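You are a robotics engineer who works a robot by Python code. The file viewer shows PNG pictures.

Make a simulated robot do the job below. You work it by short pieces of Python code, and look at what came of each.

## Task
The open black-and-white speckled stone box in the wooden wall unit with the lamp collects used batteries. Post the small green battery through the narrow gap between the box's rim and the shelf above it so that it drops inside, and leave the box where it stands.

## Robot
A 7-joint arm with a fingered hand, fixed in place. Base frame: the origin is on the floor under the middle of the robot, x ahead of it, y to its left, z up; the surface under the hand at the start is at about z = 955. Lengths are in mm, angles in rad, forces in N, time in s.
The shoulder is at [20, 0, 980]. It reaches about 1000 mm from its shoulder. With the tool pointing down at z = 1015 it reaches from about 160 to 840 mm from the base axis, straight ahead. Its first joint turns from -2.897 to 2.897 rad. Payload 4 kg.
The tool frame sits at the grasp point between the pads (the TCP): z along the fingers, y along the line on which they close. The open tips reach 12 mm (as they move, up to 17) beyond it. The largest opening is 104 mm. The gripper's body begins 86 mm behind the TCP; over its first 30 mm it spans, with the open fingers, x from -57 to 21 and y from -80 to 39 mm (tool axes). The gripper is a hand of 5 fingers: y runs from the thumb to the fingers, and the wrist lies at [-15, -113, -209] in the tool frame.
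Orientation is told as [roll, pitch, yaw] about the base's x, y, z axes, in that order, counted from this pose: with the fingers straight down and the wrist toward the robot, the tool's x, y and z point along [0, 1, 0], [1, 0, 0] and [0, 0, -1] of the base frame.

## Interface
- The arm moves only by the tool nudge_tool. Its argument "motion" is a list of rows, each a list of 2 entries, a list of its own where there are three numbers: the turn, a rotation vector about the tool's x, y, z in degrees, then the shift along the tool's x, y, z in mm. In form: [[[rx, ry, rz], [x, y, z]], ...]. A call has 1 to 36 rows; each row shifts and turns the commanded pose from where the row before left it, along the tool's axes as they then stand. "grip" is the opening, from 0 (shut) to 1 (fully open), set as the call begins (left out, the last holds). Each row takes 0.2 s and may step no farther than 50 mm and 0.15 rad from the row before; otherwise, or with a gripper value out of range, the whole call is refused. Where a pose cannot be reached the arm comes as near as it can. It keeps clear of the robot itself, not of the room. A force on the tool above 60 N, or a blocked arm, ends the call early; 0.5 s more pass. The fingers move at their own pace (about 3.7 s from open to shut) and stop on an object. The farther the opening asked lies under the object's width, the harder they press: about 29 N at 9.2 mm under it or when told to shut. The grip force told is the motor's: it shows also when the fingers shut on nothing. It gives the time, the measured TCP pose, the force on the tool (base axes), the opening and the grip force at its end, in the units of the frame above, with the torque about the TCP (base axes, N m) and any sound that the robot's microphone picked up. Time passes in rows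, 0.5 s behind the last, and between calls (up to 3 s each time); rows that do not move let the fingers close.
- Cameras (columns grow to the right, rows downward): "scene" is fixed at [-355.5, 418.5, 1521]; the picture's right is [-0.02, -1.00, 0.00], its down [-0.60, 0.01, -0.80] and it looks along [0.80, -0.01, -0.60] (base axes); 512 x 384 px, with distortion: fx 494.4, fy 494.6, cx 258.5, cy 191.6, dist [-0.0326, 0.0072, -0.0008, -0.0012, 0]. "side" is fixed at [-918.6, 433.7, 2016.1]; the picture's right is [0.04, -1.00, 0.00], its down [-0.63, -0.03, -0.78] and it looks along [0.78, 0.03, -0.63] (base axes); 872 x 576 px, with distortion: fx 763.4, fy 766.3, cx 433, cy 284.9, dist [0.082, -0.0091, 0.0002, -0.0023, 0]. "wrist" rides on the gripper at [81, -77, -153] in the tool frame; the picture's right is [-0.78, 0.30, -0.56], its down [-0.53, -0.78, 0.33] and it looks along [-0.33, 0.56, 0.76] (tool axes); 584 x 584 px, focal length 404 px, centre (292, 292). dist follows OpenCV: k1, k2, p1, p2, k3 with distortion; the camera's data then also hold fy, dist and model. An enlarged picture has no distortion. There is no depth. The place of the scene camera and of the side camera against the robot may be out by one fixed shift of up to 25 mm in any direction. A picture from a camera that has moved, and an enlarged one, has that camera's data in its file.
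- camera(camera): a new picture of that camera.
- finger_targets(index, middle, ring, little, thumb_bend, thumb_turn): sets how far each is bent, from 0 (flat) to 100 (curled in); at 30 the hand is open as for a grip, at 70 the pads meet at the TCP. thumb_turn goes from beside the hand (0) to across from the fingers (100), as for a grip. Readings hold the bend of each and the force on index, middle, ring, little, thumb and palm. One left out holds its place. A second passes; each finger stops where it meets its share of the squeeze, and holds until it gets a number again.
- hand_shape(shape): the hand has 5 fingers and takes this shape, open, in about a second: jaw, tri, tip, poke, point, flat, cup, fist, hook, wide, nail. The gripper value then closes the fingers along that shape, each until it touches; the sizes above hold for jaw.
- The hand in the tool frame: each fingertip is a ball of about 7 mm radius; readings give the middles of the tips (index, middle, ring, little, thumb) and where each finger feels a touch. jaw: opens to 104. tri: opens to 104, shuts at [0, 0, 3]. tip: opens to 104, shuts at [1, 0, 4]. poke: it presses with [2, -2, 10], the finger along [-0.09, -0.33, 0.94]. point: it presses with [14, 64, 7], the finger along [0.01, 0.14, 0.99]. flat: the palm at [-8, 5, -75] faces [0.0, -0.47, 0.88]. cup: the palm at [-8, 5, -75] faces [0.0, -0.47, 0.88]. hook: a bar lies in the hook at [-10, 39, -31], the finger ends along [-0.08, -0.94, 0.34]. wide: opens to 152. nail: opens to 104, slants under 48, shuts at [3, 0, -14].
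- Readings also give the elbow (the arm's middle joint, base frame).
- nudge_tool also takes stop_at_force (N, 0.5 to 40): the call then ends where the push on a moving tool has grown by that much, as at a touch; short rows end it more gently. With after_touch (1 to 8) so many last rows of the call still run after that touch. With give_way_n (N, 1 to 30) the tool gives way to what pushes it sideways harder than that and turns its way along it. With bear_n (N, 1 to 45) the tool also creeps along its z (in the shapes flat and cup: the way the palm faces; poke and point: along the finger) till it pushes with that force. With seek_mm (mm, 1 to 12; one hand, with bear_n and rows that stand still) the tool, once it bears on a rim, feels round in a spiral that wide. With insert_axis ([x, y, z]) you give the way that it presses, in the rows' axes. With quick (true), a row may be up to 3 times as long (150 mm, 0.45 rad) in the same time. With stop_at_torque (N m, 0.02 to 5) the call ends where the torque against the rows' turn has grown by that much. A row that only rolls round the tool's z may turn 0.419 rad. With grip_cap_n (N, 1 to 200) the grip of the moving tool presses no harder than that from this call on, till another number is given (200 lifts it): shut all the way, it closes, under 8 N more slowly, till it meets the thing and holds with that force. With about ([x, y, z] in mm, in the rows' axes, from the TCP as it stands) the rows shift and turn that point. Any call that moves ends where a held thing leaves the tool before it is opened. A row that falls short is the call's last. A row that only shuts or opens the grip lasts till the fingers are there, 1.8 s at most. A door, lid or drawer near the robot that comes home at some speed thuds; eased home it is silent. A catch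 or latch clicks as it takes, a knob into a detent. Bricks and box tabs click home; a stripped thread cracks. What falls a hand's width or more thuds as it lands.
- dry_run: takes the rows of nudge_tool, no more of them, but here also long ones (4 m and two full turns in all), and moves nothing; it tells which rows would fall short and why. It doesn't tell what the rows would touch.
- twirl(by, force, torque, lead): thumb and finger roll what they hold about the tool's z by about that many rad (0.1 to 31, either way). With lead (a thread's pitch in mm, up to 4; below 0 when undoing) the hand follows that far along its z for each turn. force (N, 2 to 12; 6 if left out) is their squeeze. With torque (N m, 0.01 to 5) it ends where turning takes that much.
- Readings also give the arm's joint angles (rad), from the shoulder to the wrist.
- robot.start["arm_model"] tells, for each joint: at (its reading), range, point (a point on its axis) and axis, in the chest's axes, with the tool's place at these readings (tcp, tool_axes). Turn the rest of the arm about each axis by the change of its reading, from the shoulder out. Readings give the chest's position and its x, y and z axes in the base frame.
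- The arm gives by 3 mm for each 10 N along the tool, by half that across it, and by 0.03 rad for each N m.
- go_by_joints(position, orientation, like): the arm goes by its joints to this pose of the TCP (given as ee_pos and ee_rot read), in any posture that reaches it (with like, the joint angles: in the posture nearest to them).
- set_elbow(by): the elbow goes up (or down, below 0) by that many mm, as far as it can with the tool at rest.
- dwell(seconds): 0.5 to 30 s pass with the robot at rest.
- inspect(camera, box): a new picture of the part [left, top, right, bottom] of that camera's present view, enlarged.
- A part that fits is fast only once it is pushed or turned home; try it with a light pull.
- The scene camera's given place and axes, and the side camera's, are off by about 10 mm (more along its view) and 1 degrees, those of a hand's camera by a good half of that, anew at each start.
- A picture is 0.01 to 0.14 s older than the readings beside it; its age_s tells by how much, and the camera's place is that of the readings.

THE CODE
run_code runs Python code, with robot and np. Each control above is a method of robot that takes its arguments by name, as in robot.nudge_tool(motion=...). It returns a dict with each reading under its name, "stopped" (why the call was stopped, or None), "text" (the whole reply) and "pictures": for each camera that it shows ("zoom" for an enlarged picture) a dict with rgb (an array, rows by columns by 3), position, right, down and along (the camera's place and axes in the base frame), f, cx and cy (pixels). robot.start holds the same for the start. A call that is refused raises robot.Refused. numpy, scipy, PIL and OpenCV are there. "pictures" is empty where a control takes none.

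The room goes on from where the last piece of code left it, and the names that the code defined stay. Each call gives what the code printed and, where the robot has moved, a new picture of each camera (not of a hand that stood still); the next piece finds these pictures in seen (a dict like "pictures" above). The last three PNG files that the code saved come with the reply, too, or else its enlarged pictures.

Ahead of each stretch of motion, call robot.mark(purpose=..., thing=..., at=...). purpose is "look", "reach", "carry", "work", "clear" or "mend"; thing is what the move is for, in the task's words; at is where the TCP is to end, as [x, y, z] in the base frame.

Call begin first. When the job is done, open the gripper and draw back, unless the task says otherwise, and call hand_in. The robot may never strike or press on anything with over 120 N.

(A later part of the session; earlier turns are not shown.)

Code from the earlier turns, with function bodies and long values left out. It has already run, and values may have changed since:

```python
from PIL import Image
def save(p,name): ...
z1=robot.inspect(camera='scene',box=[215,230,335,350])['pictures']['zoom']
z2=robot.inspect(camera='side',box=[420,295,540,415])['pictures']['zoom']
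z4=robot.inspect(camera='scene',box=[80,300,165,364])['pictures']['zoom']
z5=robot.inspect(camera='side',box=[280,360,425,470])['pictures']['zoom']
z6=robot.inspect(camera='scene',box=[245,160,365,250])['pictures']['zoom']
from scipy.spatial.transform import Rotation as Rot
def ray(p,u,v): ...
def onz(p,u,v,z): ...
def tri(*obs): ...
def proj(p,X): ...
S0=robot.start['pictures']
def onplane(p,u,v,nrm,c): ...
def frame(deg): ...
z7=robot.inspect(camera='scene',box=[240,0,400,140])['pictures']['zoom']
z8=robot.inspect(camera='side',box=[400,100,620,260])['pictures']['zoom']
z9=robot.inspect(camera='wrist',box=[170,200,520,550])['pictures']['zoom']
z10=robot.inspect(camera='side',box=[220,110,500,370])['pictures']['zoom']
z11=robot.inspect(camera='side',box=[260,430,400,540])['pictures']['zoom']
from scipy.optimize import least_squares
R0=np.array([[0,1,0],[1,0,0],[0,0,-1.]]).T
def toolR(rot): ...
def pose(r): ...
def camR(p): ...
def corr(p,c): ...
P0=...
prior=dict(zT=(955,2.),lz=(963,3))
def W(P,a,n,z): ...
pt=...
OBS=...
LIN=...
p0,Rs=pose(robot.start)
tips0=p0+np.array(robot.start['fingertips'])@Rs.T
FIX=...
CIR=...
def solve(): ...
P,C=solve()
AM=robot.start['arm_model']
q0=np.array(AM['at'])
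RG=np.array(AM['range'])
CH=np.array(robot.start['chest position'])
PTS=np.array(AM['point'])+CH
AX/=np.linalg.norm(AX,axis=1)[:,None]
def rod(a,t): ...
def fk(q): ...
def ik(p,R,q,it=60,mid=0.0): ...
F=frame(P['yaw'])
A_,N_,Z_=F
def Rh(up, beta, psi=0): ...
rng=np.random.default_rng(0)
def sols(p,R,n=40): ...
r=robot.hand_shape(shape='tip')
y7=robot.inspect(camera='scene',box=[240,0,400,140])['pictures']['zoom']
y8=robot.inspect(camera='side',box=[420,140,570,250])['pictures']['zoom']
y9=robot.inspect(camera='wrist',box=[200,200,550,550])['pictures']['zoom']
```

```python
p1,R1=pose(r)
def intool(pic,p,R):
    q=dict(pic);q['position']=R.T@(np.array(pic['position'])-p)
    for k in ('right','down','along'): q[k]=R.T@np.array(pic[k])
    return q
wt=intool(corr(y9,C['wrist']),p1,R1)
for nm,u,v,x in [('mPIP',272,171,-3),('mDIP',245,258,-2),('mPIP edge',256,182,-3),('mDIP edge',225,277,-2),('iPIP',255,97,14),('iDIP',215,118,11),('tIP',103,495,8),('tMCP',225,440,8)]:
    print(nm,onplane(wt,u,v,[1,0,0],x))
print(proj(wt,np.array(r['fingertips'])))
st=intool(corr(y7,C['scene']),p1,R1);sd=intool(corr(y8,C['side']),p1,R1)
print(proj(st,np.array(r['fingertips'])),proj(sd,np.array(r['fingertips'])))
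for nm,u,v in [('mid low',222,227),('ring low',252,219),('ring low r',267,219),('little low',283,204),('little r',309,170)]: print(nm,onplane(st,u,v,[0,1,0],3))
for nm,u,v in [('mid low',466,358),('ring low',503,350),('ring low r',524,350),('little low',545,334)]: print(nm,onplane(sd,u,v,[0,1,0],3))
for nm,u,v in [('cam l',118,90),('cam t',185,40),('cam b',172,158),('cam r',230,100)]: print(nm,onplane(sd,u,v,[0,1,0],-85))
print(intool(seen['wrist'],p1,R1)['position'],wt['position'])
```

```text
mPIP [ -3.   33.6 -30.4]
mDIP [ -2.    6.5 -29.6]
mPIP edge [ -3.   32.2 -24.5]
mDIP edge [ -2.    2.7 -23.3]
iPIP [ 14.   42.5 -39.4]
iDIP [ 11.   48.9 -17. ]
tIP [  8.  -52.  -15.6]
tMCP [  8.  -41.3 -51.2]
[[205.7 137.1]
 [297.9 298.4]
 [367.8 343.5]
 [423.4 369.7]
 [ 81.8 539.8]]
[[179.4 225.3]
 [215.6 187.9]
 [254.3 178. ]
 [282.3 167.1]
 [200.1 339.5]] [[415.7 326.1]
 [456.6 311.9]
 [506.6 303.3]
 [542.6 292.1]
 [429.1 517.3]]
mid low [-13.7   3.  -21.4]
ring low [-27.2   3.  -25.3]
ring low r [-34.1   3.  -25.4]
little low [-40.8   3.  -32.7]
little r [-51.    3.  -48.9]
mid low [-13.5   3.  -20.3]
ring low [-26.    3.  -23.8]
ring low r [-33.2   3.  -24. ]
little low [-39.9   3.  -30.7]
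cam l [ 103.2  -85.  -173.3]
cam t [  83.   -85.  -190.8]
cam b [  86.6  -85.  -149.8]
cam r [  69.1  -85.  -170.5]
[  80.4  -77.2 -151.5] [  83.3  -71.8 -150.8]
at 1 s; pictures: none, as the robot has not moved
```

```python
from scipy.interpolate import CubicSpline
from scipy.spatial.transform import Slerp
def rows_from(p,R,poses):
    rows=[]
    for pp,RR in poses:
        rows.append([np.degrees(Rot.from_matrix(R.T@RR).as_rotvec()).tolist(),(R.T@(pp-p)).tolist()]);p,R=pp,RR
    return rows
def ease(n):
    t=np.arange(1,n+1)/n;return t*t*(3-2*t)
def bez(cp,s):
    cp=[np.array(c,float) for c in cp]
    while len(cp)>1: cp=[a*(1-s)+b*s for a,b in zip(cp,cp[1:])]
    return cp[0]
def slerp(Ra,Rb,s): return Ra@Rot.from_rotvec(Rot.from_matrix(Ra.T@Rb).as_rotvec()*np.clip(s,0,1)).as_matrix()
def hand(op):
    h=op/2+7
    return [('cam',(86,-85,-167),28),('br',(55,-80,-160),15),('br',(25,-75,-150),15),('wr',(-15,-113,-209),68),('fl',(-15,-60,-135),45),('palm',(-17,-20,-100),42),('palm',(-17,10,-80),42),
      ('it',(1,h,3),7.5),('tt',(0,-h,3),7.5),('tip',(0,-h*.7-12,-17),10),('tm',(0,-40,-55),14),('ip',(6,h*.3+26,-35),10),('ik',(11,25,-68),13),
      ('m',(-10,6,-29),9),('m',(-11,33,-30),9),('r',(-27,3,-32),9),('r',(-28,30,-33),9),('l',(-42,3,-39),9),('l',(-46,25,-40),9)]
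def dbox(X,lo,hi):
    d=np.maximum(np.array(lo)-X,X-np.array(hi));return np.linalg.norm(np.maximum(d,0))+min(d.max(),0)
def dshade(X):
    q=np.array([np.hypot(X[0]-P['la'],X[1]-P['ln']),X[2]]);a=np.array([P['sr'],P['sz']]);b=np.array([P['tr'],P['tz']])
    t=np.clip((q-a)@(b-a)/((b-a)@(b-a)),0,1);return np.linalg.norm(q-a-t*(b-a))
def clear(p,R,op,extra=[]):
    Fm=frame(P['yaw']);out={}
    for nm,c,rad in hand(op)+extra:
        X=Fm@(p+R@np.array(c,float))
        for k,d in (('shade',dshade(X)),('top',dbox(X,(P['aL'],P['nF'],P['zT']-P['th']),(P['aR'],900,P['zT']))),('wall',dbox(X,(P['aR'],P['nF']-12,0),(2000,900,2200))),
                    ('box',dbox(X,(P['bL'],P['nBR'],P['zS']),(P['bR'],P['nBR']+85,P['zB'])))):
            if k not in out or d-rad<out[k][0]: out[k]=(round(float(d-rad)),nm)
    return out
Rg=Rh(1,50)
cp=[p1,W(P,-100,300,1215),W(P,-330,250,1010),W(P,-362,420,986)]
n=18;poses=[(bez(cp,s),slerp(R1,Rg,s/0.9)) for s in ease(n)]
q=q0.copy()
for i,(pp,RR) in enumerate(poses):
    q,e=ik(pp,RR,q);print(F@pp,clear(pp,RR,max(40,104-i*5)),np.round(q,2).tolist(),F@fk(q)[2][3])
rows=rows_from(p1,R1,poses);print(max(np.linalg.norm(x[1]) for x in rows),max(np.linalg.norm(x[0]) for x in rows))
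print(robot.dry_run(motion=rows))
```

```text
[ -84.7  420.7 1236.4] {'shade': (41, 'tt'), 'top': (271, 'it'), 'wall': (95, 'palm'), 'box': (359, 'it')} [0.66, -0.62, 1.11, 1.38, 0.24, 1.45, 0.59] [-206.2  -15.6 1288.8]
[ -86.6  411.5 1234.1] {'shade': (43, 'tt'), 'top': (269, 'it'), 'wall': (97, 'palm'), 'box': (357, 'it')} [0.62, -0.64, 1.06, 1.42, 0.24, 1.45, 0.61] [-211.2  -26.1 1284. ]
[ -91.1  397.7 1229.2] {'shade': (45, 'tt'), 'top': (265, 'it'), 'wall': (104, 'palm'), 'box': (354, 'it')} [0.56, -0.68, 1.0, 1.47, 0.26, 1.44, 0.64] [-219.8  -41.8 1274.9]
[ -99.6  380.9 1220.7] {'shade': (48, 'tt'), 'top': (258, 'it'), 'wall': (117, 'palm'), 'box': (348, 'it')} [0.49, -0.74, 0.94, 1.53, 0.28, 1.43, 0.69] [-232.   -61.2 1260.4]
[-113.3  362.7 1207.5] {'shade': (51, 'tt'), 'top': (247, 'it'), 'wall': (138, 'palm'), 'box': (339, 'it')} [0.44, -0.82, 0.89, 1.6, 0.31, 1.42, 0.76] [-247.1  -82.6 1239.5]
[-132.5  345.  1189.3] {'shade': (55, 'it'), 'top': (234, 'it'), 'wall': (165, 'palm'), 'box': (327, 'it')} [0.39, -0.91, 0.86, 1.67, 0.34, 1.42, 0.84] [-263.5 -104.2 1212.2]
[-157.1  329.6 1166.6] {'shade': (55, 'ip'), 'top': (218, 'it'), 'wall': (195, 'it'), 'box': (312, 'it')} [0.35, -1.02, 0.86, 1.73, 0.39, 1.43, 0.95] [-279.8 -123.9 1179. ]
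[-185.8  318.1 1140.4] {'shade': (59, 'ik'), 'top': (200, 'it'), 'wall': (228, 'it'), 'box': (297, 'it')} [0.33, -1.13, 0.88, 1.77, 0.44, 1.45, 1.08] [-294.7 -139.4 1141.8]
[-217.   311.7 1112.2] {'shade': (61, 'ik'), 'top': (181, 'it'), 'wall': (261, 'it'), 'box': (284, 'it')} [0.32, -1.24, 0.91, 1.79, 0.5, 1.47, 1.22] [-307.4 -148.9 1103.4]
[-248.6  311.5 1084.1] {'shade': (72, 'ik'), 'top': (160, 'it'), 'wall': (294, 'ip'), 'box': (274, 'it')} [0.33, -1.34, 0.96, 1.77, 0.57, 1.5, 1.36] [-318.  -151.1 1067. ]
[-278.3  317.6 1057.7] {'shade': (69, 'cam'), 'top': (138, 'it'), 'wall': (321, 'ip'), 'box': (267, 'it')} [0.35, -1.42, 1.0, 1.74, 0.63, 1.53, 1.51] [-327.3 -145.9 1035.4]
[-304.4  329.6 1034.8] {'shade': (63, 'cam'), 'top': (115, 'it'), 'wall': (344, 'ip'), 'box': (263, 'it')} [0.38, -1.47, 1.06, 1.69, 0.66, 1.54, 1.67] [-332.8 -138.6 1019.5]
[-325.5  346.3 1016.5] {'shade': (58, 'cam'), 'top': (92, 'it'), 'wall': (362, 'ip'), 'box': (262, 'it')} [0.4, -1.47, 1.14, 1.62, 0.65, 1.52, 1.84] [-336.6 -129.6 1019.5]
[-341.3  365.9 1003. ] {'shade': (53, 'cam'), 'top': (69, 'it'), 'wall': (375, 'ip'), 'box': (261, 'it')} [0.44, -1.47, 1.2, 1.55, 0.65, 1.51, 1.97] [-342.5 -114.5 1019.5]
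[-351.8  385.8  994.2] {'shade': (45, 'cam'), 'top': (49, 'tt'), 'wall': (383, 'ip'), 'box': (259, 'it')} [0.49, -1.47, 1.24, 1.5, 0.65, 1.51, 2.03] [-348.4  -96.8 1019.5]
[-358.   403.3  989.1] {'shade': (38, 'cam'), 'top': (33, 'it'), 'wall': (385, 'palm'), 'box': (257, 'it')} [0.54, -1.47, 1.26, 1.45, 0.66, 1.5, 2.04] [-352.9  -80.6 1019.5]
[-361.1  415.5  986.7] {'shade': (32, 'cam'), 'top': (25, 'tt'), 'wall': (386, 'palm'), 'box': (257, 'it')} [0.57, -1.47, 1.27, 1.42, 0.67, 1.49, 2.05] [-355.7  -69.2 1019.7]
[-362.  420.  986.] {'shade': (30, 'cam'), 'top': (22, 'tt'), 'wall': (387, 'palm'), 'box': (256, 'it')} [0.58, -1.46, 1.27, 1.41, 0.67, 1.49, 2.05] [-356.6  -65.  1019.9]
42.497438544296394 5.5033379890037
{'stopped': None, 'text': 'every row is in reach\nfingertips at the last pose, as now bent (base frame): [[86.0, 514.0, 984.0], [16.0, 531.0, 1012.0], [1.0, 522.0, 1007.0], [-8.0, 515.0, 1004.0], [2.0, 596.0, 984.0]]', 'every row is in reach': '', 'fingertips at the last pose, as now bent (base frame)': [[86.0, 514.0, 984.0], [16.0, 531.0, 1012.0], [1.0, 522.0, 1007.0], [-8.0, 515.0, 1004.0], [2.0, 596.0, 984.0]], 'pictures': {}}
at 1 s; pictures: scene, wrist, side
```

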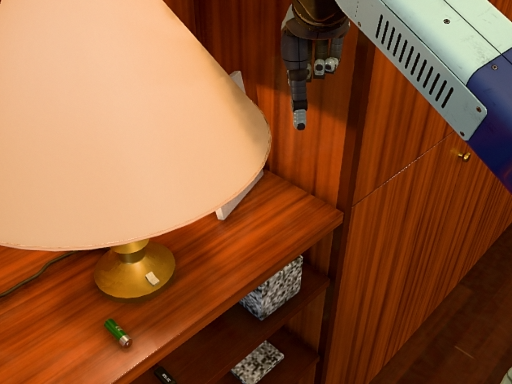

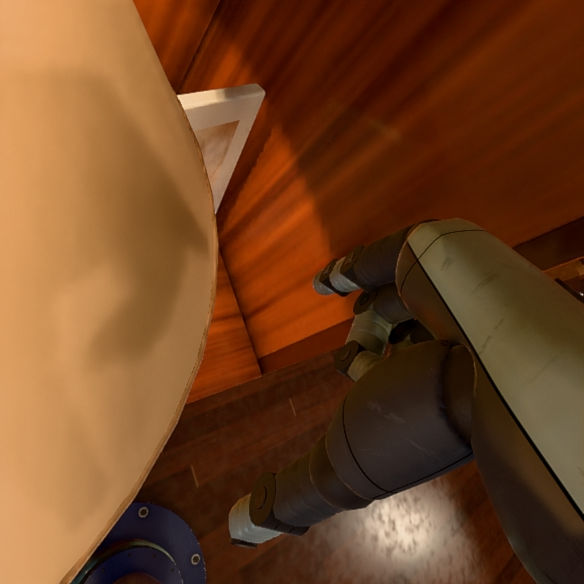

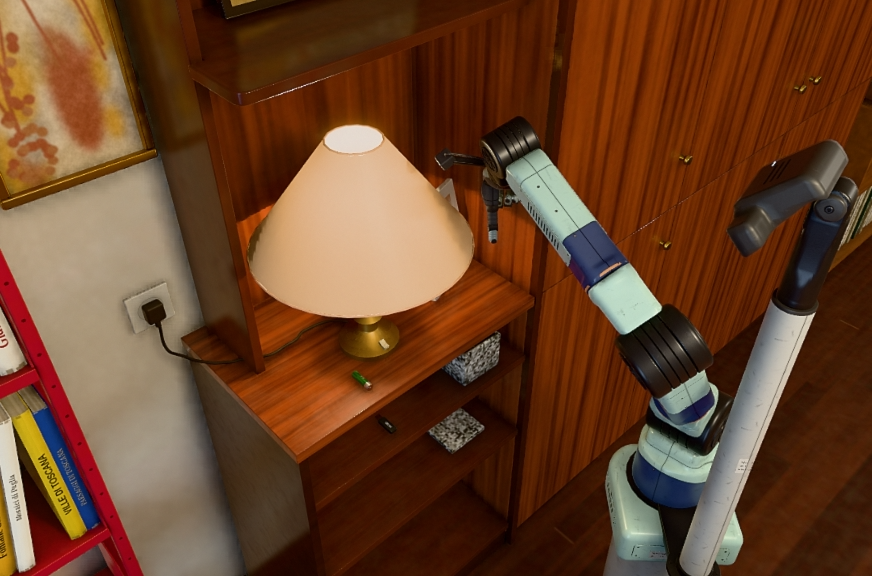

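```python
robot.mark(purpose='reach',thing='small green battery',at=[round(float(v),1) for v in poses[-1][0]])
r=robot.nudge_tool(motion=rows,grip=0.38);print(r['text'])
cmd=poses[-1]
p2,R2=pose(r);print(F@p2,np.degrees(Rot.from_matrix(R2.T@Rg).as_rotvec()))
r2=r
def zoom(cam,X,half,name,gamma=1):
    base=robot.camera(camera=cam)['pictures'][cam]
    u,v=proj(corr(base,C[cam]),X)[0];H,Wd=base['rgb'].shape[:2];hw=half*Wd/H
    u=np.clip(u,hw,Wd-hw);v=np.clip(v,half,H-half)
    z=robot.inspect(camera=cam,box=[int(u-hw),int(v-half),int(u+hw),int(v+half)])['pictures']['zoom']
    Image.fromarray(np.clip((z['rgb']/255.)**gamma*255,0,255).astype(np.uint8)).save(name);return z
X=W(P,-362,445,975)
a1=zoom('scene',X,50,'a1.png');a2=zoom('side',X,50,'a2.png');a3=zoom('wrist',X,130,'a3.png')
```

```text
clock: 8.8
ee_pos: [42.4, 553.2, 984.3]
ee_rot: [0.697, -0.003, -0.792]
ft_force: [-0.1, 0.8, 0.6]
moment: [0.01, -0.03, 0.03]
opening: 40.2
finger_force: 0.0
shape: tip
bend: [55.0, 93.0, 95.0, 96.0, 54.0, 100.0]
finger forces: [0.1, 0.0, 0.0, 0.0, 0.1, 0.1]
fingertips: [[0.2, 26.1, 4.5], [-9.7, -4.0, -46.6], [-25.9, -8.0, -55.5], [-36.9, -7.8, -62.0], [-0.2, -28.4, 3.7]]
joint angles: [-2.157, 0.625, -0.44, 1.421, -0.621, 1.468, 2.964]
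elbow: [-101.5, 183.4, 1285.2]
joints allow a turn about the tool's z of: [1.222, -2.793]
chest position: [-1.0, 0.5, 979.8]
chest axes: [[1.0, 0.0, 0.0], [0.0, 1.0, 0.0], [0.0, 0.0, 1.0]]
[-363.7  419.   984.3] [0.2 0.1 0.1]
at 9 s; pictures: scene, wrist, side, a1.png, a2.png, a3.png
```

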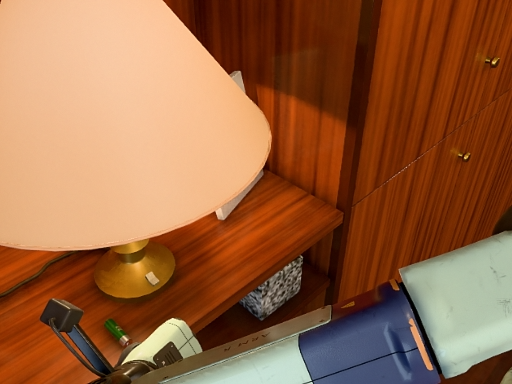

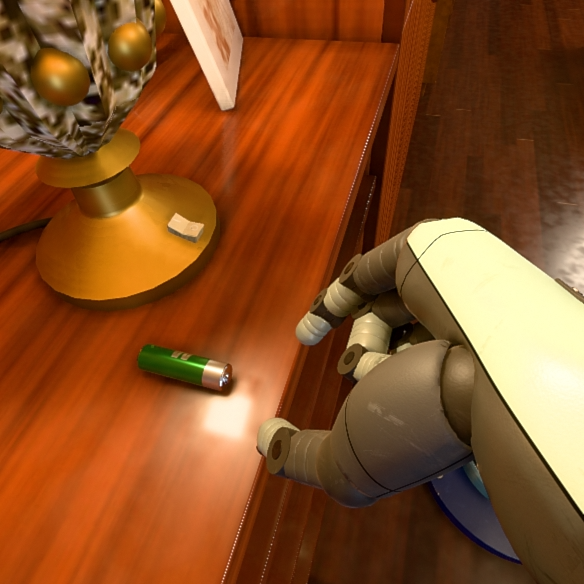

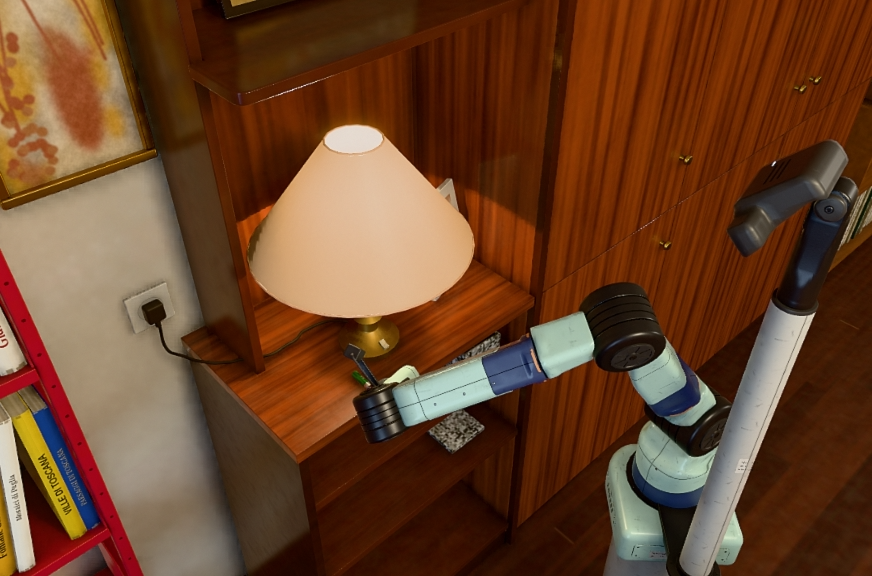

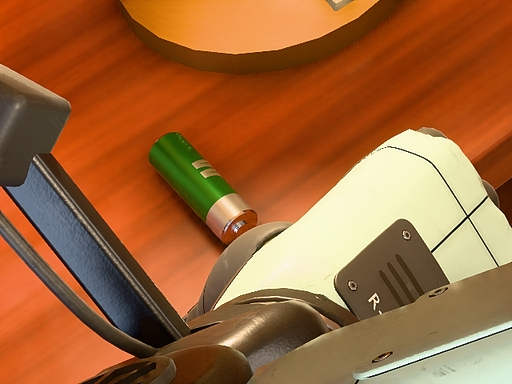

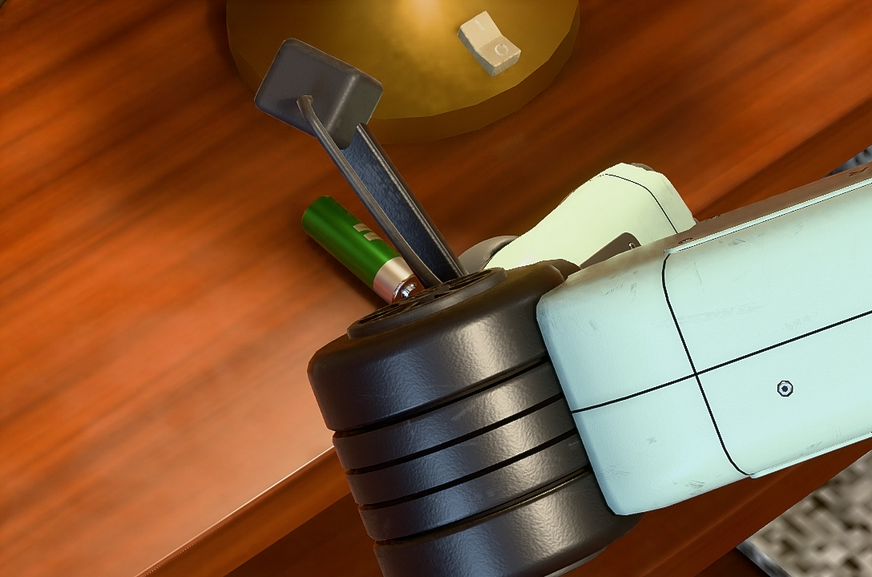

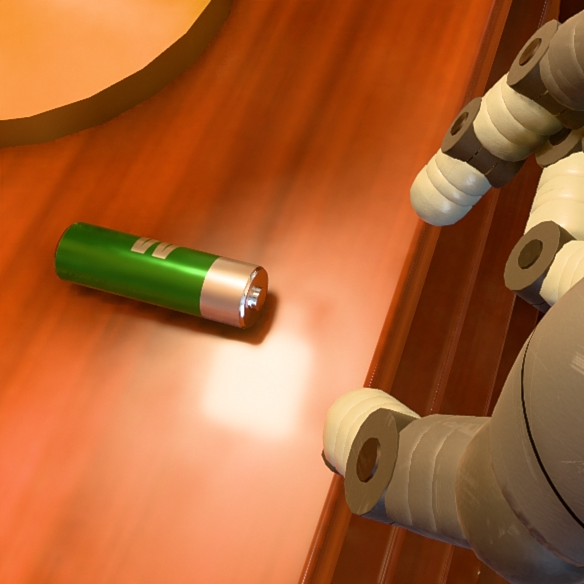

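```python
W2=seen['wrist']
a4=robot.inspect(camera='wrist',box=[200,20,420,240])['pictures']['zoom'];save(a4,'a1.png')
a5=robot.inspect(camera='wrist',box=[130,180,250,300])['pictures']['zoom'];save(a5,'a2.png')
a6=robot.inspect(camera='scene',box=[110,205,240,302])['pictures']['zoom'];save(a6,'a3.png')
c=corr(a3,C['wrist'])
print(proj(c,[pt['b1'](P),pt['b2'](P)]),proj(c,p2+np.array(r2['fingertips'])@R2.T))
print(F@onz(c,255,296,962.2),F@onz(c,70,250,962.2))
print(intool(W2,p2,R2)['position'])
```

```text
[[240.  298.9]
 [ 62.  253.1]] [[425.9 207.2]
 [601.6 314.3]
 [709.7 374.5]
 [789.9 398.9]
 [348.8 452.7]]
[-360.   457.9  962.2] [-360.7  507.1  962.2]
[  80.1  -74.6 -153.4]
at 9 s; pictures: a1.png, a2.png, a3.png
```

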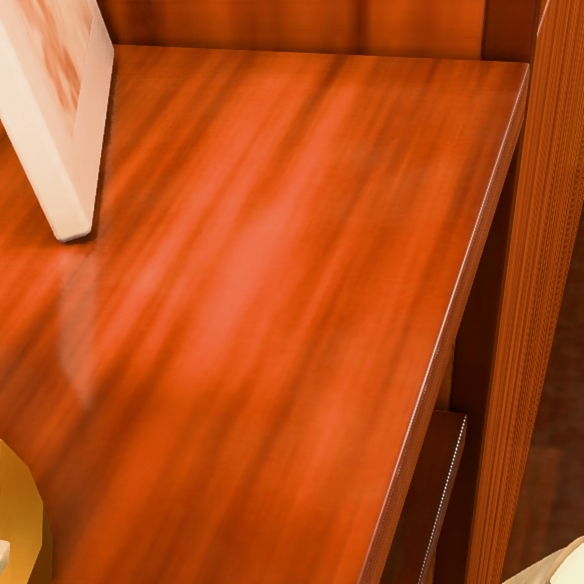

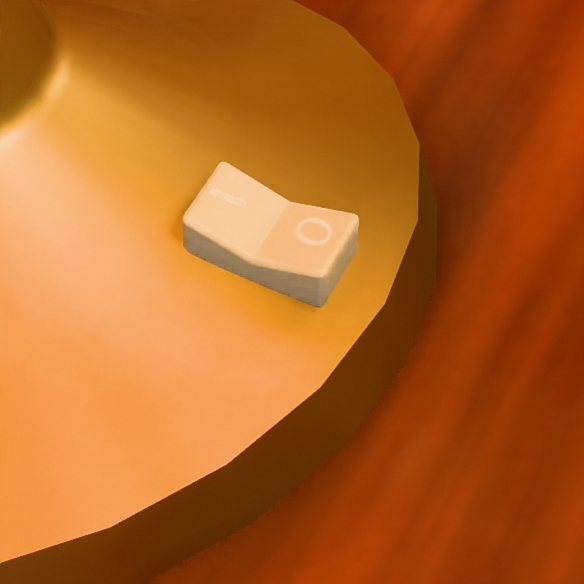

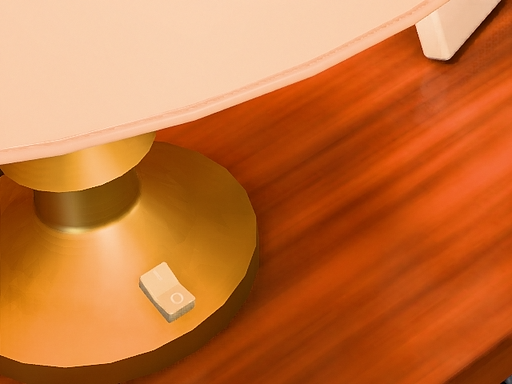

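```python
CT=np.array([81,-77,-153.])
def tcpcam(pic,R): return np.array(pic['position'])-R@CT
pc0=tcpcam(z9,Rs);pc2=tcpcam(a3,R2)
t0=pc0+np.array([[6,59,3],[-11,59,4],[-28,60,0],[-43,57,-19],[0,-60,2]])@Rs.T
t2=pc2+np.array([[0.5,26.8,4.3],[0,-27.8,3.7]])@R2.T
FIX=[('scene',z7,t0[4],201,340,4),('scene',z7,t0[2],238,220,4),('scene',z7,t0[3],273,186,4),('side',z8,t0[4],377,501,4),('side',z8,t0[2],424,364,4),
('wrist',z9,t0[0],246,127,4),('wrist',z9,t0[1],283,156,4),('wrist',z9,t0[2],328,178,4),('wrist',z9,t0[4],128,540,6),
('wrist',a3,t2[0],440,197,4),('wrist',a3,t2[1],358,432,8)]
P0.update(P);P0.update(oa=-275,on=520,oz=980,fa=-110,fn=545)
pt['o']=lambda P:W(P,P['oa'],P['on'],P['oz']);pt['f']=lambda P:W(P,P['fa'],P['fn'],P['zT']+1)
OBS+=[('wrist',a3,'b1',254,296),('wrist',a3,'b2',70,250),('wrist',a4,'tc',528,63),('wrist',a4,'sc',466,415),('wrist',a5,'o',314,232),('scene',a6,'o',177,298),('side',a2,'o',501,50),('wrist',a4,'f',91,235),('scene',a6,'f',447,60)]
LIN+=[('wrist',a3,'tc','lc',303,584),('wrist',a3,'tc','lc',371,386),('wrist',a4,'tc','lc',400,464),('wrist',a4,'tc','tb',116,44),('wrist',a4,'sc','sc2',426,582),('wrist',W2,'sc','sc2',261,582)]
P,C=solve();F=frame(P['yaw']);A_,N_,Z_=F
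c=corr(a3,C['wrist'])
print(proj(c,[pt['b1'](P),pt['b2'](P)]),proj(c,t2));print(F@pc2,F@p2,(F@t2.T).T)
# diameter
o,d1=ray(c,219,256);o,d2=ray(c,201,317);print('dia',np.arccos(d1@d2)*np.linalg.norm(W(P,P['b1a'],P['b1n']+10,962)-o))
```

```text
cost 20.99364640726325 max 2.487549837107364 116
{'scene': array([ 12.1, -13.5,  20.4,  -0.2,  -0.6,  -0.7]), 'side': array([20.5, -6.1, -9.3, -0.3, -0.2,  0. ]), 'wrist': array([-2. , -2.5,  2.5,  0.7, -0.1, -0.2])}
{'yaw': ((-44.8), (0.2)), 'aR': ((76.5), (2.2)), 'aL': ((-546.4), (2.0)), 'nF': ((430.7), (1.0)), 'zT': ((954.4), (1.3)), 'th': ((23.1), (0.7)), 'nS': ((440.3), (1.3)), 'zS': ((774.6), (1.9)), 'bL': ((-97.3), (2.0)), 'bR': ((9.7), (2.2)), 'nBL': ((466.1), (1.4)), 'nBR': ((463.5), (1.4)), 'zB': ((866.5), (1.9)), 'b1a': ((-357.0), (1.7)), 'b1n': ((461.7), (1.0)), 'b2a': ((-357.3), (1.7)), 'b2n': ((509.5), (1.1)), 'la': ((-271.6), (2.2)), 'ln': ((570.4), (2.4)), 'lr': ((61.7), (0.8)), 'lz': ((964.7), (2.7)), 'sr': ((207.0), (1.2)), 'sz': ((1198.4), (2.1)), 'tr': ((51.7), (1.2)), 'tz': ((1410.5), (2.2)), 'oa': ((-271.5), (2.2)), 'on': ((516.2), (1.8)), 'oz': ((977.1), (2.3)), 'fa': ((-90.7), (2.1)), 'fn': ((566.7), (1.4))}
[[253.8 296.3]
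 [ 73.4 250.5]] [[437.  192.3]
 [360.1 432.4]]
[-357.5  421.2  984. ] [-360.   422.2  984.3] [[-330.7  424.1  981.1]
 [-385.3  423.9  981.1]]
dia 14.433441385704123
at 9 s; pictures: none, as the robot has not moved
```

```python
d=F.T@np.array([0.7,48.7,-18.6])
cp=[p2,p2+F.T@np.array([0.5,28,-6]),p2+F.T@np.array([0.7,45,-9]),p2+d]
poses=[(bez(cp,s),R2) for s in np.linspace(0,1,11)[1:]]
for pp,RR in poses[::3]: print(F@pp,clear(pp+pc2-p2,RR,40))
robot.mark(purpose='reach',thing='small green battery',at=[round(float(v),1) for v in poses[-1][0]])
r=robot.nudge_tool(motion=rows_from(p2,R2,poses),stop_at_force=3);print(r['text'])
r3=r;p3,R3=pose(r)
X=W(P,-357,475,965)
b3=zoom('wrist',X,100,'a3.png');pc3=tcpcam(b3,R3);print(F@p3,F@pc3)
c=corr(b3,C['wrist']);print(proj(c,[pt['b1'](P),pt['b2'](P)]))
```

```text
[-359.8  430.3  982.6] {'shade': (26, 'cam'), 'top': (18, 'tt'), 'wall': (386, 'palm'), 'box': (254, 'it')}
[-359.5  450.4  977.9] {'shade': (19, 'cam'), 'top': (13, 'tt'), 'wall': (384, 'palm'), 'box': (250, 'it')}
[-359.3  464.   972.8] {'shade': (19, 'cam'), 'top': (8, 'tt'), 'wall': (383, 'palm'), 'box': (247, 'it')}
[-359.3  470.9  965.7] {'shade': (24, 'cam'), 'top': (1, 'tt'), 'wall': (382, 'palm'), 'box': (245, 'it')}
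clock: 11.6
ee_pos: [77.0, 586.7, 966.3]
ee_rot: [0.697, -0.003, -0.792]
ft_force: [-0.5, -0.5, 1.1]
moment: [0.03, 0.05, -0.02]
opening: 40.3
finger_force: 0.0
shape: tip
bend: [55.0, 93.0, 95.0, 96.0, 54.0, 100.0]
finger forces: [0.1, 0.0, 0.0, 0.0, 0.8, 0.0]
fingertips: [[0.2, 26.1, 4.5], [-9.7, -4.0, -46.6], [-25.9, -8.0, -55.5], [-36.9, -7.8, -62.0], [-0.2, -28.4, 3.7]]
touch: [-, -, -, -, [-4.9, -30.0, 10.4]]
joint angles: [-2.068, 0.705, -0.442, 1.342, -0.616, 1.407, 2.913]
elbow: [-98.2, 216.7, 1267.7]
joints allow a turn about the tool's z of: [1.222, -2.618]
chest position: [-1.0, 0.5, 979.8]
chest axes: [[1.0, 0.0, 0.0], [0.0, 1.0, 0.0], [0.0, 0.0, 1.0]]
[-359.   470.4  966.3] [-356.7  470.9  965.1]
[[377.5 322.5]
 [ 95.9 253.2]]
at 12 s; pictures: scene, wrist, side, a3.png
```

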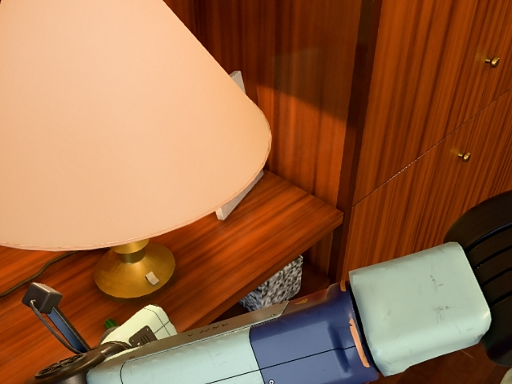

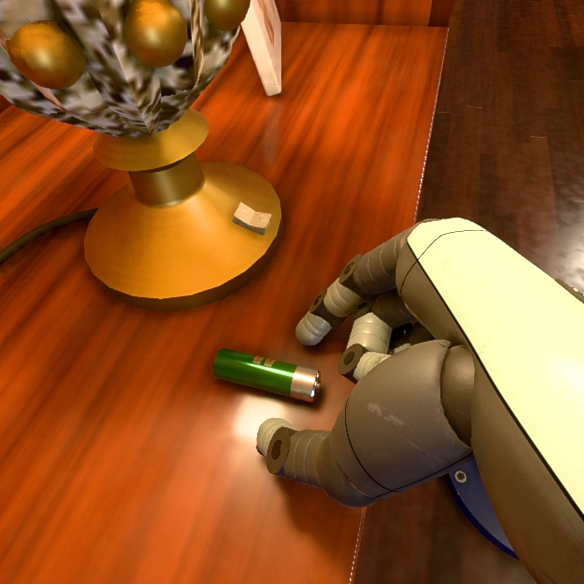

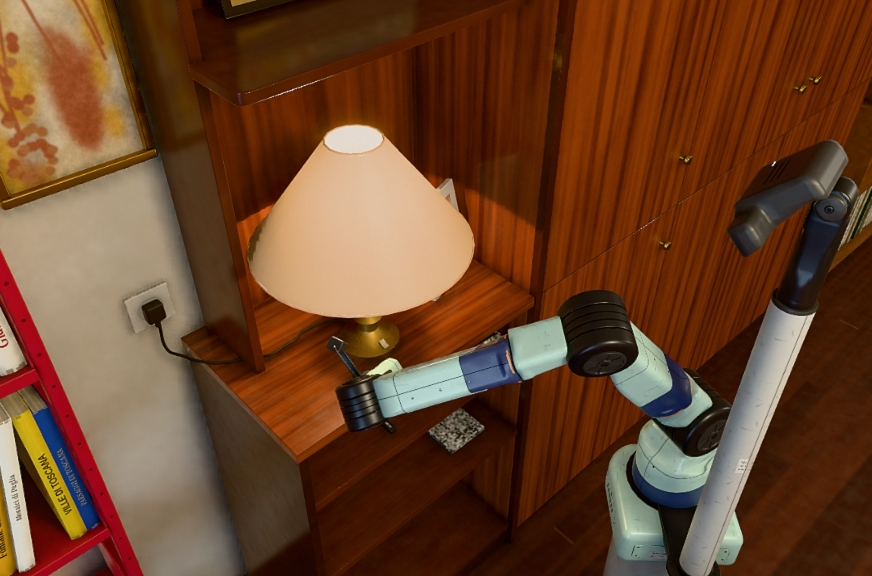

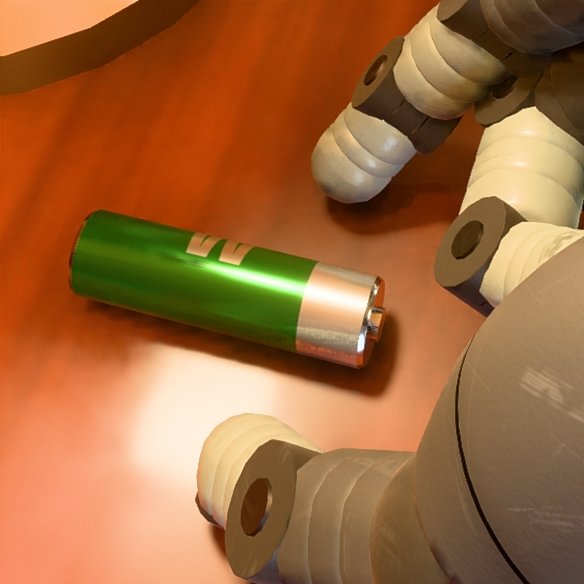

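```python
Z0=[[0,0,0],[0,0,0]]
r=robot.nudge_tool(motion=[Z0],grip=0.0,grip_cap_n=12);print(r['text'])
r4=r;p4,R4=pose(r)
b4=zoom('wrist',X,100,'a3.png')
```

```text
clock: 14.1
ee_pos: [76.7, 586.8, 966.3]
ee_rot: [0.697, -0.003, -0.792]
ft_force: [0.0, -0.2, 1.9]
mean force: [-0.37, 0.18, 0.95]
moment: [0.0, -0.01, 0.01]
opening: 10.2
finger_force: 5.7
shape: tip
bend: [66.0, 97.0, 99.0, 100.0, 66.0, 100.0]
finger forces: [4.8, 0.0, 0.1, 0.0, 5.4, 0.1]
fingertips: [[1.7, 10.4, 3.6], [-9.0, -2.8, -54.4], [-24.6, -6.6, -62.4], [-36.0, -7.4, -67.1], [1.0, -13.4, 2.6]]
touch: [[0.1, 6.2, 5.0], -, -, -, [-1.2, -7.7, 4.9]]
joint angles: [-2.068, 0.707, -0.442, 1.342, -0.616, 1.407, 2.913]
elbow: [-98.8, 214.3, 1268.8]
joints allow a turn about the tool's z of: [1.222, -2.618]
chest position: [-1.0, 0.5, 979.8]
chest axes: [[1.0, 0.0, 0.0], [0.0, 1.0, 0.0], [0.0, 0.0, 1.0]]
at 14 s; pictures: scene, wrist, side, a3.png
```

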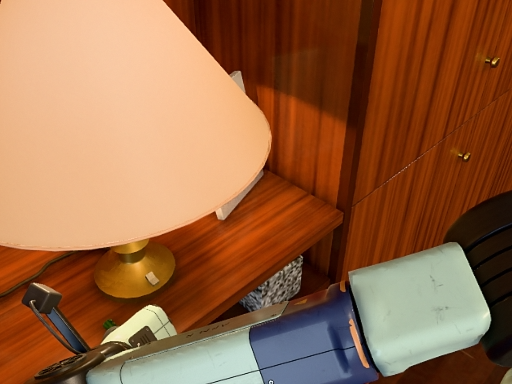

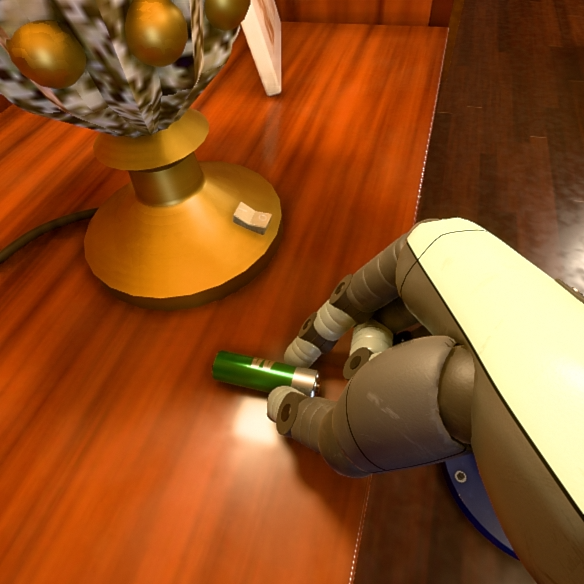

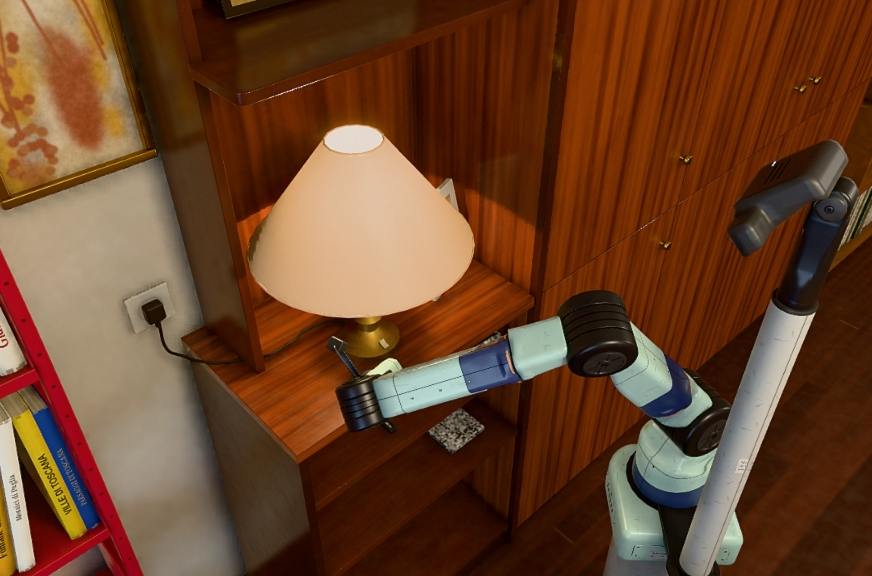

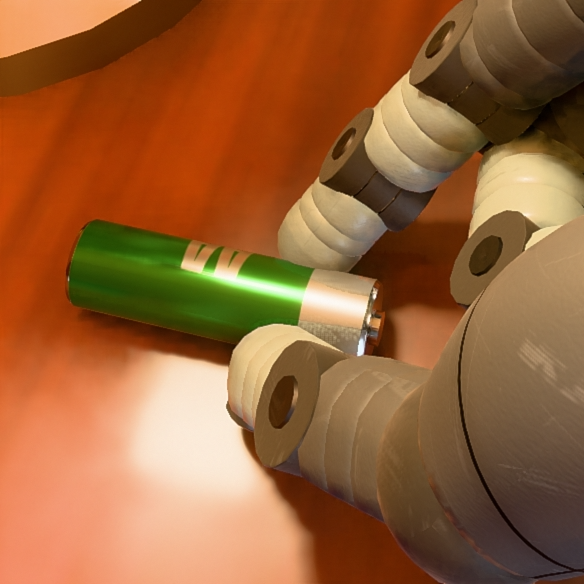

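```python
robot.mark(purpose='carry',thing='small green battery',at=[round(float(v),1) for v in W(P,-44,482,892)])
cp=[p4,p4+F.T@np.array([0,0,9]),p4+F.T@np.array([2,-16,17])]
poses=[(bez(cp,s),R4) for s in ease(5)]
print(clear(*poses[-1],14))
r=robot.nudge_tool(motion=rows_from(p4,R4,poses));print(r['text'])
r5=r;p5,R5=pose(r)
b5=zoom('wrist',p5+R5@np.array([2,0,4]),100,'a3.png')
```

```text
{'shade': (13, 'cam'), 'top': (19, 'tt'), 'wall': (384, 'palm'), 'box': (257, 'm')}
clock: 15.6
ee_pos: [68.0, 575.6, 982.7]
ee_rot: [0.697, -0.003, -0.792]
ft_force: [-1.0, 0.1, 0.8]
moment: [0.0, -0.01, -0.01]
opening: 10.2
finger_force: 5.4
shape: tip
bend: [66.0, 100.0, 100.0, 100.0, 66.0, 100.0]
finger forces: [4.4, 0.0, 0.0, 0.0, 4.4, 0.1]
fingertips: [[1.7, 10.4, 3.6], [-8.7, -3.4, -57.6], [-25.2, -5.9, -64.9], [-36.6, -6.2, -70.1], [1.0, -13.4, 2.6]]
touch: [[-0.2, 5.2, 3.4], -, -, -, [0.4, -7.1, 3.8]]
joint angles: [-2.096, 0.663, -0.443, 1.365, -0.623, 1.438, 2.915]
elbow: [-98.4, 200.1, 1280.0]
joints allow a turn about the tool's z of: [1.222, -2.618]
chest position: [-1.0, 0.5, 979.8]
chest axes: [[1.0, 0.0, 0.0], [0.0, 1.0, 0.0], [0.0, 0.0, 1.0]]
at 16 s; pictures: scene, wrist, side, a3.png
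```

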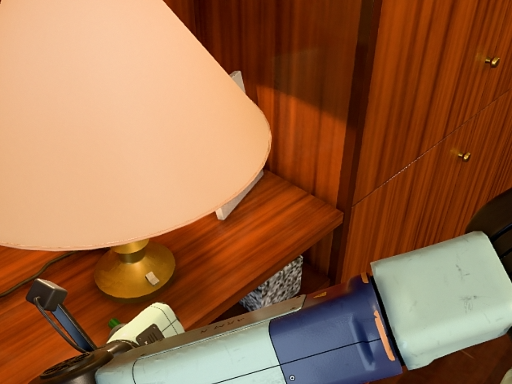

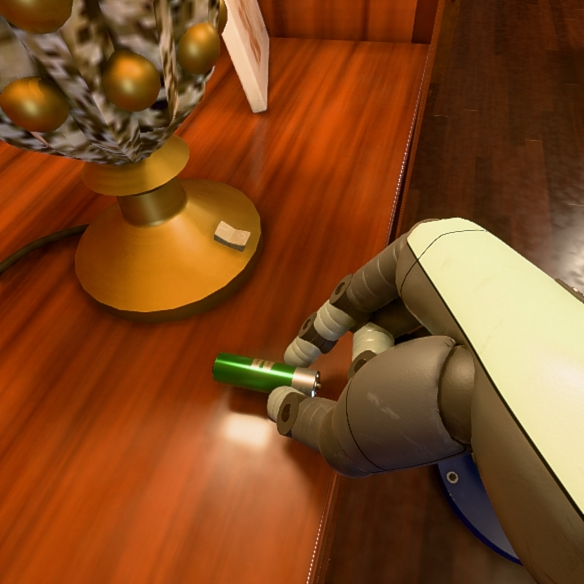

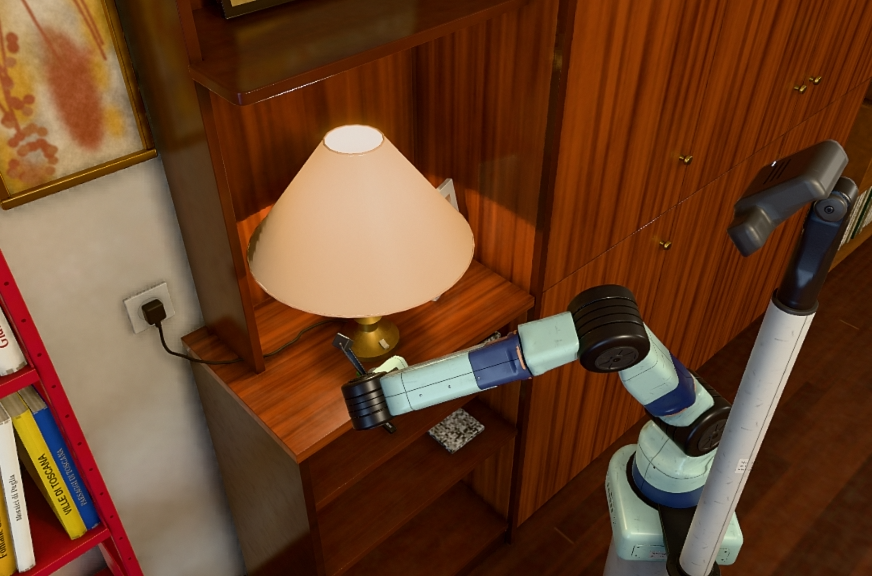

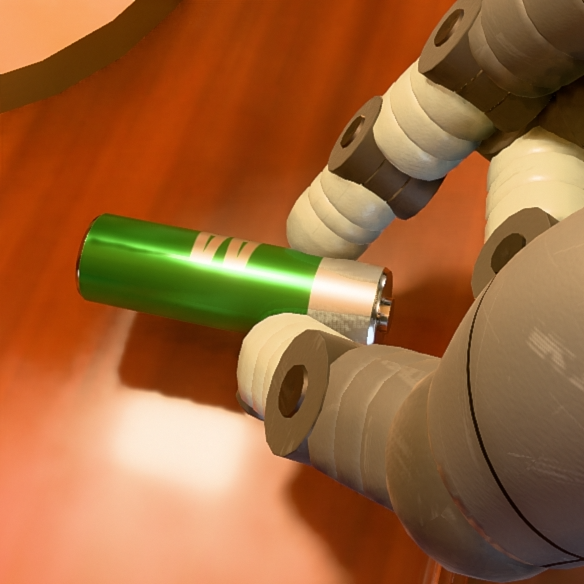

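```python
def tcam(pic,R): return intool(corr(pic,C['wrist']),tcpcam(pic,R),R)
wt=tcam(b5,R5)
e1=onplane(wt,378,311,[0,1,0],-1.2);e2=onplane(wt,94,257,[0,1,0],-1.2);print(e1,e2,np.linalg.norm(e2-e1),np.degrees(np.arctan2((e2-e1)[0],(e2-e1)[2])))
w4=tcam(b4,R4);print(onplane(w4,368,322,[0,1,0],-1.2),onplane(w4,83,263,[0,1,0],-1.2))
for nm,u,v,x in [('iPIP',449,26,13),('iDIP',354,131,11),('tIP',293,390,9),('mDIP',508,253,-2)]: print(nm,onplane(wt,u,v,[1,0,0],x))
bd=np.array([np.sin(np.radians(48)),0,np.cos(np.radians(48))]);bc=np.array([0,-1.2,4.])
BAT=[('b1',bc-11*bd,8.5),('b2',bc+34*bd,8.5),('body',(14,20,-58),10),('body',(12,-30,-65),10)]
for g in (0,5,8,12,16):
    for z in (888,892,896): print(g,z,clear(W(P,-44,480,z),Rh(1,g),14,BAT),clear(W(P,-44,472,z),Rh(1,g),14,BAT)['box'])
Rp=Rh(1,8)
cp=[p5,W(P,-350,340,1005),W(P,-230,345,985),W(P,-60,350,885),W(P,-43,392,892)]
poses=[(bez(cp,s),slerp(R5,Rp,(s-0.1)/0.85)) for s in ease(20)]
q=np.array(r5['joint angles'])
for pp,RR in poses:
    q,e=ik(pp,RR,q);print(F@pp,clear(pp,RR,14,BAT),np.round(q,2).tolist(),F@fk(q)[2][3],round(e,3))
rows=rows_from(p5,R5,poses);print(max(np.linalg.norm(x[1]) for x in rows),max(np.linalg.norm(x[0]) for x in rows))
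print(robot.dry_run(motion=rows_from(p5,R5,poses+[(W(P,-43,n,892),Rp) for n in (420,450,482)]))['text'])
```

```text
[-6.9 -1.2 -5.1] [26.1 -1.2 33.3] 50.58747369509044 40.681272206302964
[-6.6 -1.2 -4.7] [27.5 -1.2 32. ]
iPIP [ 13.   28.9 -33.7]
iDIP [ 11.   18.9 -12.5]
tIP [  9.  -23.  -16.2]
mDIP [ -2.   -1.6 -39.5]
0 888 {'shade': (213, 'cam'), 'top': (9, 'b2'), 'wall': (70, 'palm'), 'box': (5, 'b1')} (5, 'b1')
0 892 {'shade': (209, 'cam'), 'top': (5, 'b2'), 'wall': (70, 'palm'), 'box': (7, 'r')} (9, 'b1')
0 896 {'shade': (205, 'cam'), 'top': (1, 'b2'), 'wall': (70, 'palm'), 'box': (7, 'r')} (13, 'b1')
5 888 {'shade': (197, 'cam'), 'top': (12, 'b2'), 'wall': (70, 'palm'), 'box': (5, 'b1')} (5, 'b1')
5 892 {'shade': (193, 'cam'), 'top': (8, 'b2'), 'wall': (70, 'palm'), 'box': (9, 'r')} (9, 'b1')
5 896 {'shade': (189, 'cam'), 'top': (4, 'b2'), 'wall': (70, 'palm'), 'box': (10, 'r')} (13, 'b1')
8 888 {'shade': (188, 'cam'), 'top': (12, 'body'), 'wall': (70, 'palm'), 'box': (5, 'b1')} (5, 'b1')
8 892 {'shade': (184, 'cam'), 'top': (8, 'body'), 'wall': (70, 'palm'), 'box': (9, 'b1')} (9, 'b1')
8 896 {'shade': (180, 'cam'), 'top': (5, 'body'), 'wall': (70, 'palm'), 'box': (11, 'r')} (13, 'b1')
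12 888 {'shade': (175, 'cam'), 'top': (8, 'body'), 'wall': (70, 'palm'), 'box': (6, 'b1')} (6, 'b1')
12 892 {'shade': (172, 'cam'), 'top': (4, 'body'), 'wall': (70, 'palm'), 'box': (10, 'b1')} (10, 'b1')
12 896 {'shade': (168, 'cam'), 'top': (1, 'body'), 'wall': (70, 'palm'), 'box': (14, 'b1')} (14, 'b1')
16 888 {'shade': (164, 'cam'), 'top': (4, 'body'), 'wall': (70, 'palm'), 'box': (6, 'b1')} (6, 'b1')
16 892 {'shade': (160, 'cam'), 'top': (0, 'body'), 'wall': (70, 'palm'), 'box': (10, 'b1')} (10, 'b1')
16 896 {'shade': (156, 'cam'), 'top': (-4, 'body'), 'wall': (70, 'palm'), 'box': (14, 'b1')} (14, 'b1')
[-357.3  452.8  983.3] {'shade': (13, 'cam'), 'top': (16, 'b2'), 'wall': (384, 'palm'), 'box': (257, 'm')} [-2.1, 0.67, -0.44, 1.36, -0.62, 1.44, 2.91] [-213.7   74.8 1278.5] 0.0
[-356.2  443.7  985. ] {'shade': (16, 'cam'), 'top': (18, 'b2'), 'wall': (383, 'palm'), 'box': (259, 'm')} [-2.11, 0.65, -0.44, 1.38, -0.62, 1.45, 2.92] [-210.    69.9 1282.2] 0.0
[-353.3  430.5  987.2] {'shade': (20, 'cam'), 'top': (20, 'b2'), 'wall': (382, 'palm'), 'box': (260, 'm')} [-2.14, 0.63, -0.44, 1.41, -0.63, 1.46, 2.94] [-203.9   62.8 1287.9] 0.0
[-347.4  415.2  989.1] {'shade': (26, 'cam'), 'top': (22, 'b2'), 'wall': (378, 'palm'), 'box': (260, 'm')} [-2.17, 0.59, -0.44, 1.46, -0.63, 1.46, 2.97] [-195.1   54.3 1295. ] 0.0
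[-337.4  399.5  990. ] {'shade': (38, 'cam'), 'top': (25, 'b2'), 'wall': (372, 'palm'), 'box': (257, 'm')} [-2.3, 0.58, -0.58, 1.54, -0.61, 1.42, 3.0] [-194.9   26.1 1297.6] 0.001
[-322.4  385.2  989.1] {'shade': (51, 'cam'), 'top': (27, 'b2'), 'wall': (361, 'palm'), 'box': (247, 'it')} [-2.5, 0.61, -0.82, 1.63, -0.54, 1.34, 3.0] [-202.   -17.4 1291.5] 0.0
[-302.   373.1  985.7] {'shade': (64, 'cam'), 'top': (30, 'b2'), 'wall': (345, 'm'), 'box': (233, 'it')} [-2.68, 0.66, -1.03, 1.73, -0.47, 1.25, 3.0] [-208.7  -60.5 1279.3] 0.0
[-276.4  364.   979.5] {'shade': (77, 'cam'), 'top': (33, 'b2'), 'wall': (322, 'ip'), 'box': (214, 'it')} [-2.83, 0.74, -1.2, 1.84, -0.41, 1.15, 3.0] [-215.9 -101.5 1260.3] 0.0
[-246.5  357.9  970.5] {'shade': (92, 'cam'), 'top': (34, 'b2'), 'wall': (295, 'ip'), 'box': (190, 'b2')} [-2.86, 0.82, -1.32, 1.97, -0.37, 1.04, 3.0] [-230.3 -120.3 1239. ] 0.103
[-213.8  354.9  959. ] {'shade': (109, 'cam'), 'top': (34, 'b2'), 'wall': (266, 'm'), 'box': (163, 'b2')} [-2.86, 0.93, -1.41, 2.09, -0.31, 0.92, 3.0] [-253.8 -133.2 1206.8] 0.222
[-180.1  354.5  946. ] {'shade': (128, 'cam'), 'top': (33, 'b2'), 'wall': (234, 'm'), 'box': (135, 'b2')} [-2.86, 1.06, -1.46, 2.2, -0.22, 0.78, 3.0] [-277.1 -146.1 1165.9] 0.275
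[-147.4  356.3  932.5] {'shade': (149, 'cam'), 'top': (31, 'b2'), 'wall': (204, 'm'), 'box': (110, 'b2')} [-2.86, 1.19, -1.47, 2.3, -0.13, 0.65, 3.0] [-295.4 -156.2 1122.4] 0.268
[-117.8  360.   919.8] {'shade': (170, 'cam'), 'top': (29, 'b2'), 'wall': (176, 'm'), 'box': (92, 'b2')} [-2.86, 1.31, -1.45, 2.37, -0.03, 0.53, 3.0] [-308.2 -163.2 1078.9] 0.226
[-92.6 364.9 908.9] {'shade': (190, 'cam'), 'top': (25, 'b2'), 'wall': (152, 'm'), 'box': (80, 'b2')} [-2.86, 1.42, -1.41, 2.42, 0.08, 0.42, 3.0] [-315.8 -167.4 1037.9] 0.167
[-73.  370.7 900.6] {'shade': (206, 'cam'), 'top': (22, 'b2'), 'wall': (132, 'm'), 'box': (72, 'b2')} [-2.86, 1.51, -1.36, 2.45, 0.18, 0.34, 3.0] [-319.2 -169.2 1001.8] 0.108
[-59.1 376.8 895.2] {'shade': (217, 'cam'), 'top': (20, 'b2'), 'wall': (117, 'm'), 'box': (65, 'b2')} [-2.86, 1.59, -1.33, 2.47, 0.27, 0.28, 3.0] [-319.7 -169.5  972.1] 0.056
[-50.3 382.6 892.5] {'shade': (225, 'cam'), 'top': (17, 'b2'), 'wall': (107, 'm'), 'box': (61, 'b2')} [-2.86, 1.65, -1.3, 2.47, 0.34, 0.24, 3.0] [-318.7 -169.   949.3] 0.017
[-45.6 387.5 891.7] {'shade': (225, 'cam'), 'top': (14, 'b2'), 'wall': (100, 'm'), 'box': (57, 'b2')} [-2.85, 1.66, -1.29, 2.47, 0.35, 0.22, 3.0] [-320.8 -164.1  944.1] 0.0
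[-43.5 390.8 891.8] {'shade': (224, 'cam'), 'top': (12, 'b2'), 'wall': (96, 'm'), 'box': (55, 'b2')} [-2.83, 1.66, -1.29, 2.47, 0.35, 0.2, 3.0] [-323.8 -158.4  944.4] 0.0
[-43. 392. 892.] {'shade': (223, 'cam'), 'top': (11, 'b2'), 'wall': (95, 'm'), 'box': (54, 'b2')} [-2.83, 1.66, -1.3, 2.46, 0.35, 0.2, 3.0] [-324.8 -156.4  944.6] 0.0
36.139308856224694 3.6996292078313333
would fall short: row 10, 11, 12, 13, 14, 15, 16, 17, 18 (row 10: the arm would meet the robot's body; short by 23.0 mm and 0.035 rad; another posture of the arm reaches the last pose)
fingertips at the last pose, as now bent (base frame): [[320.0, 367.0, 893.0], [267.0, 333.0, 891.0], [258.0, 327.0, 877.0], [253.0, 323.0, 865.0], [302.0, 383.0, 893.0]]
at 16 s; pictures: scene, wrist, side
```

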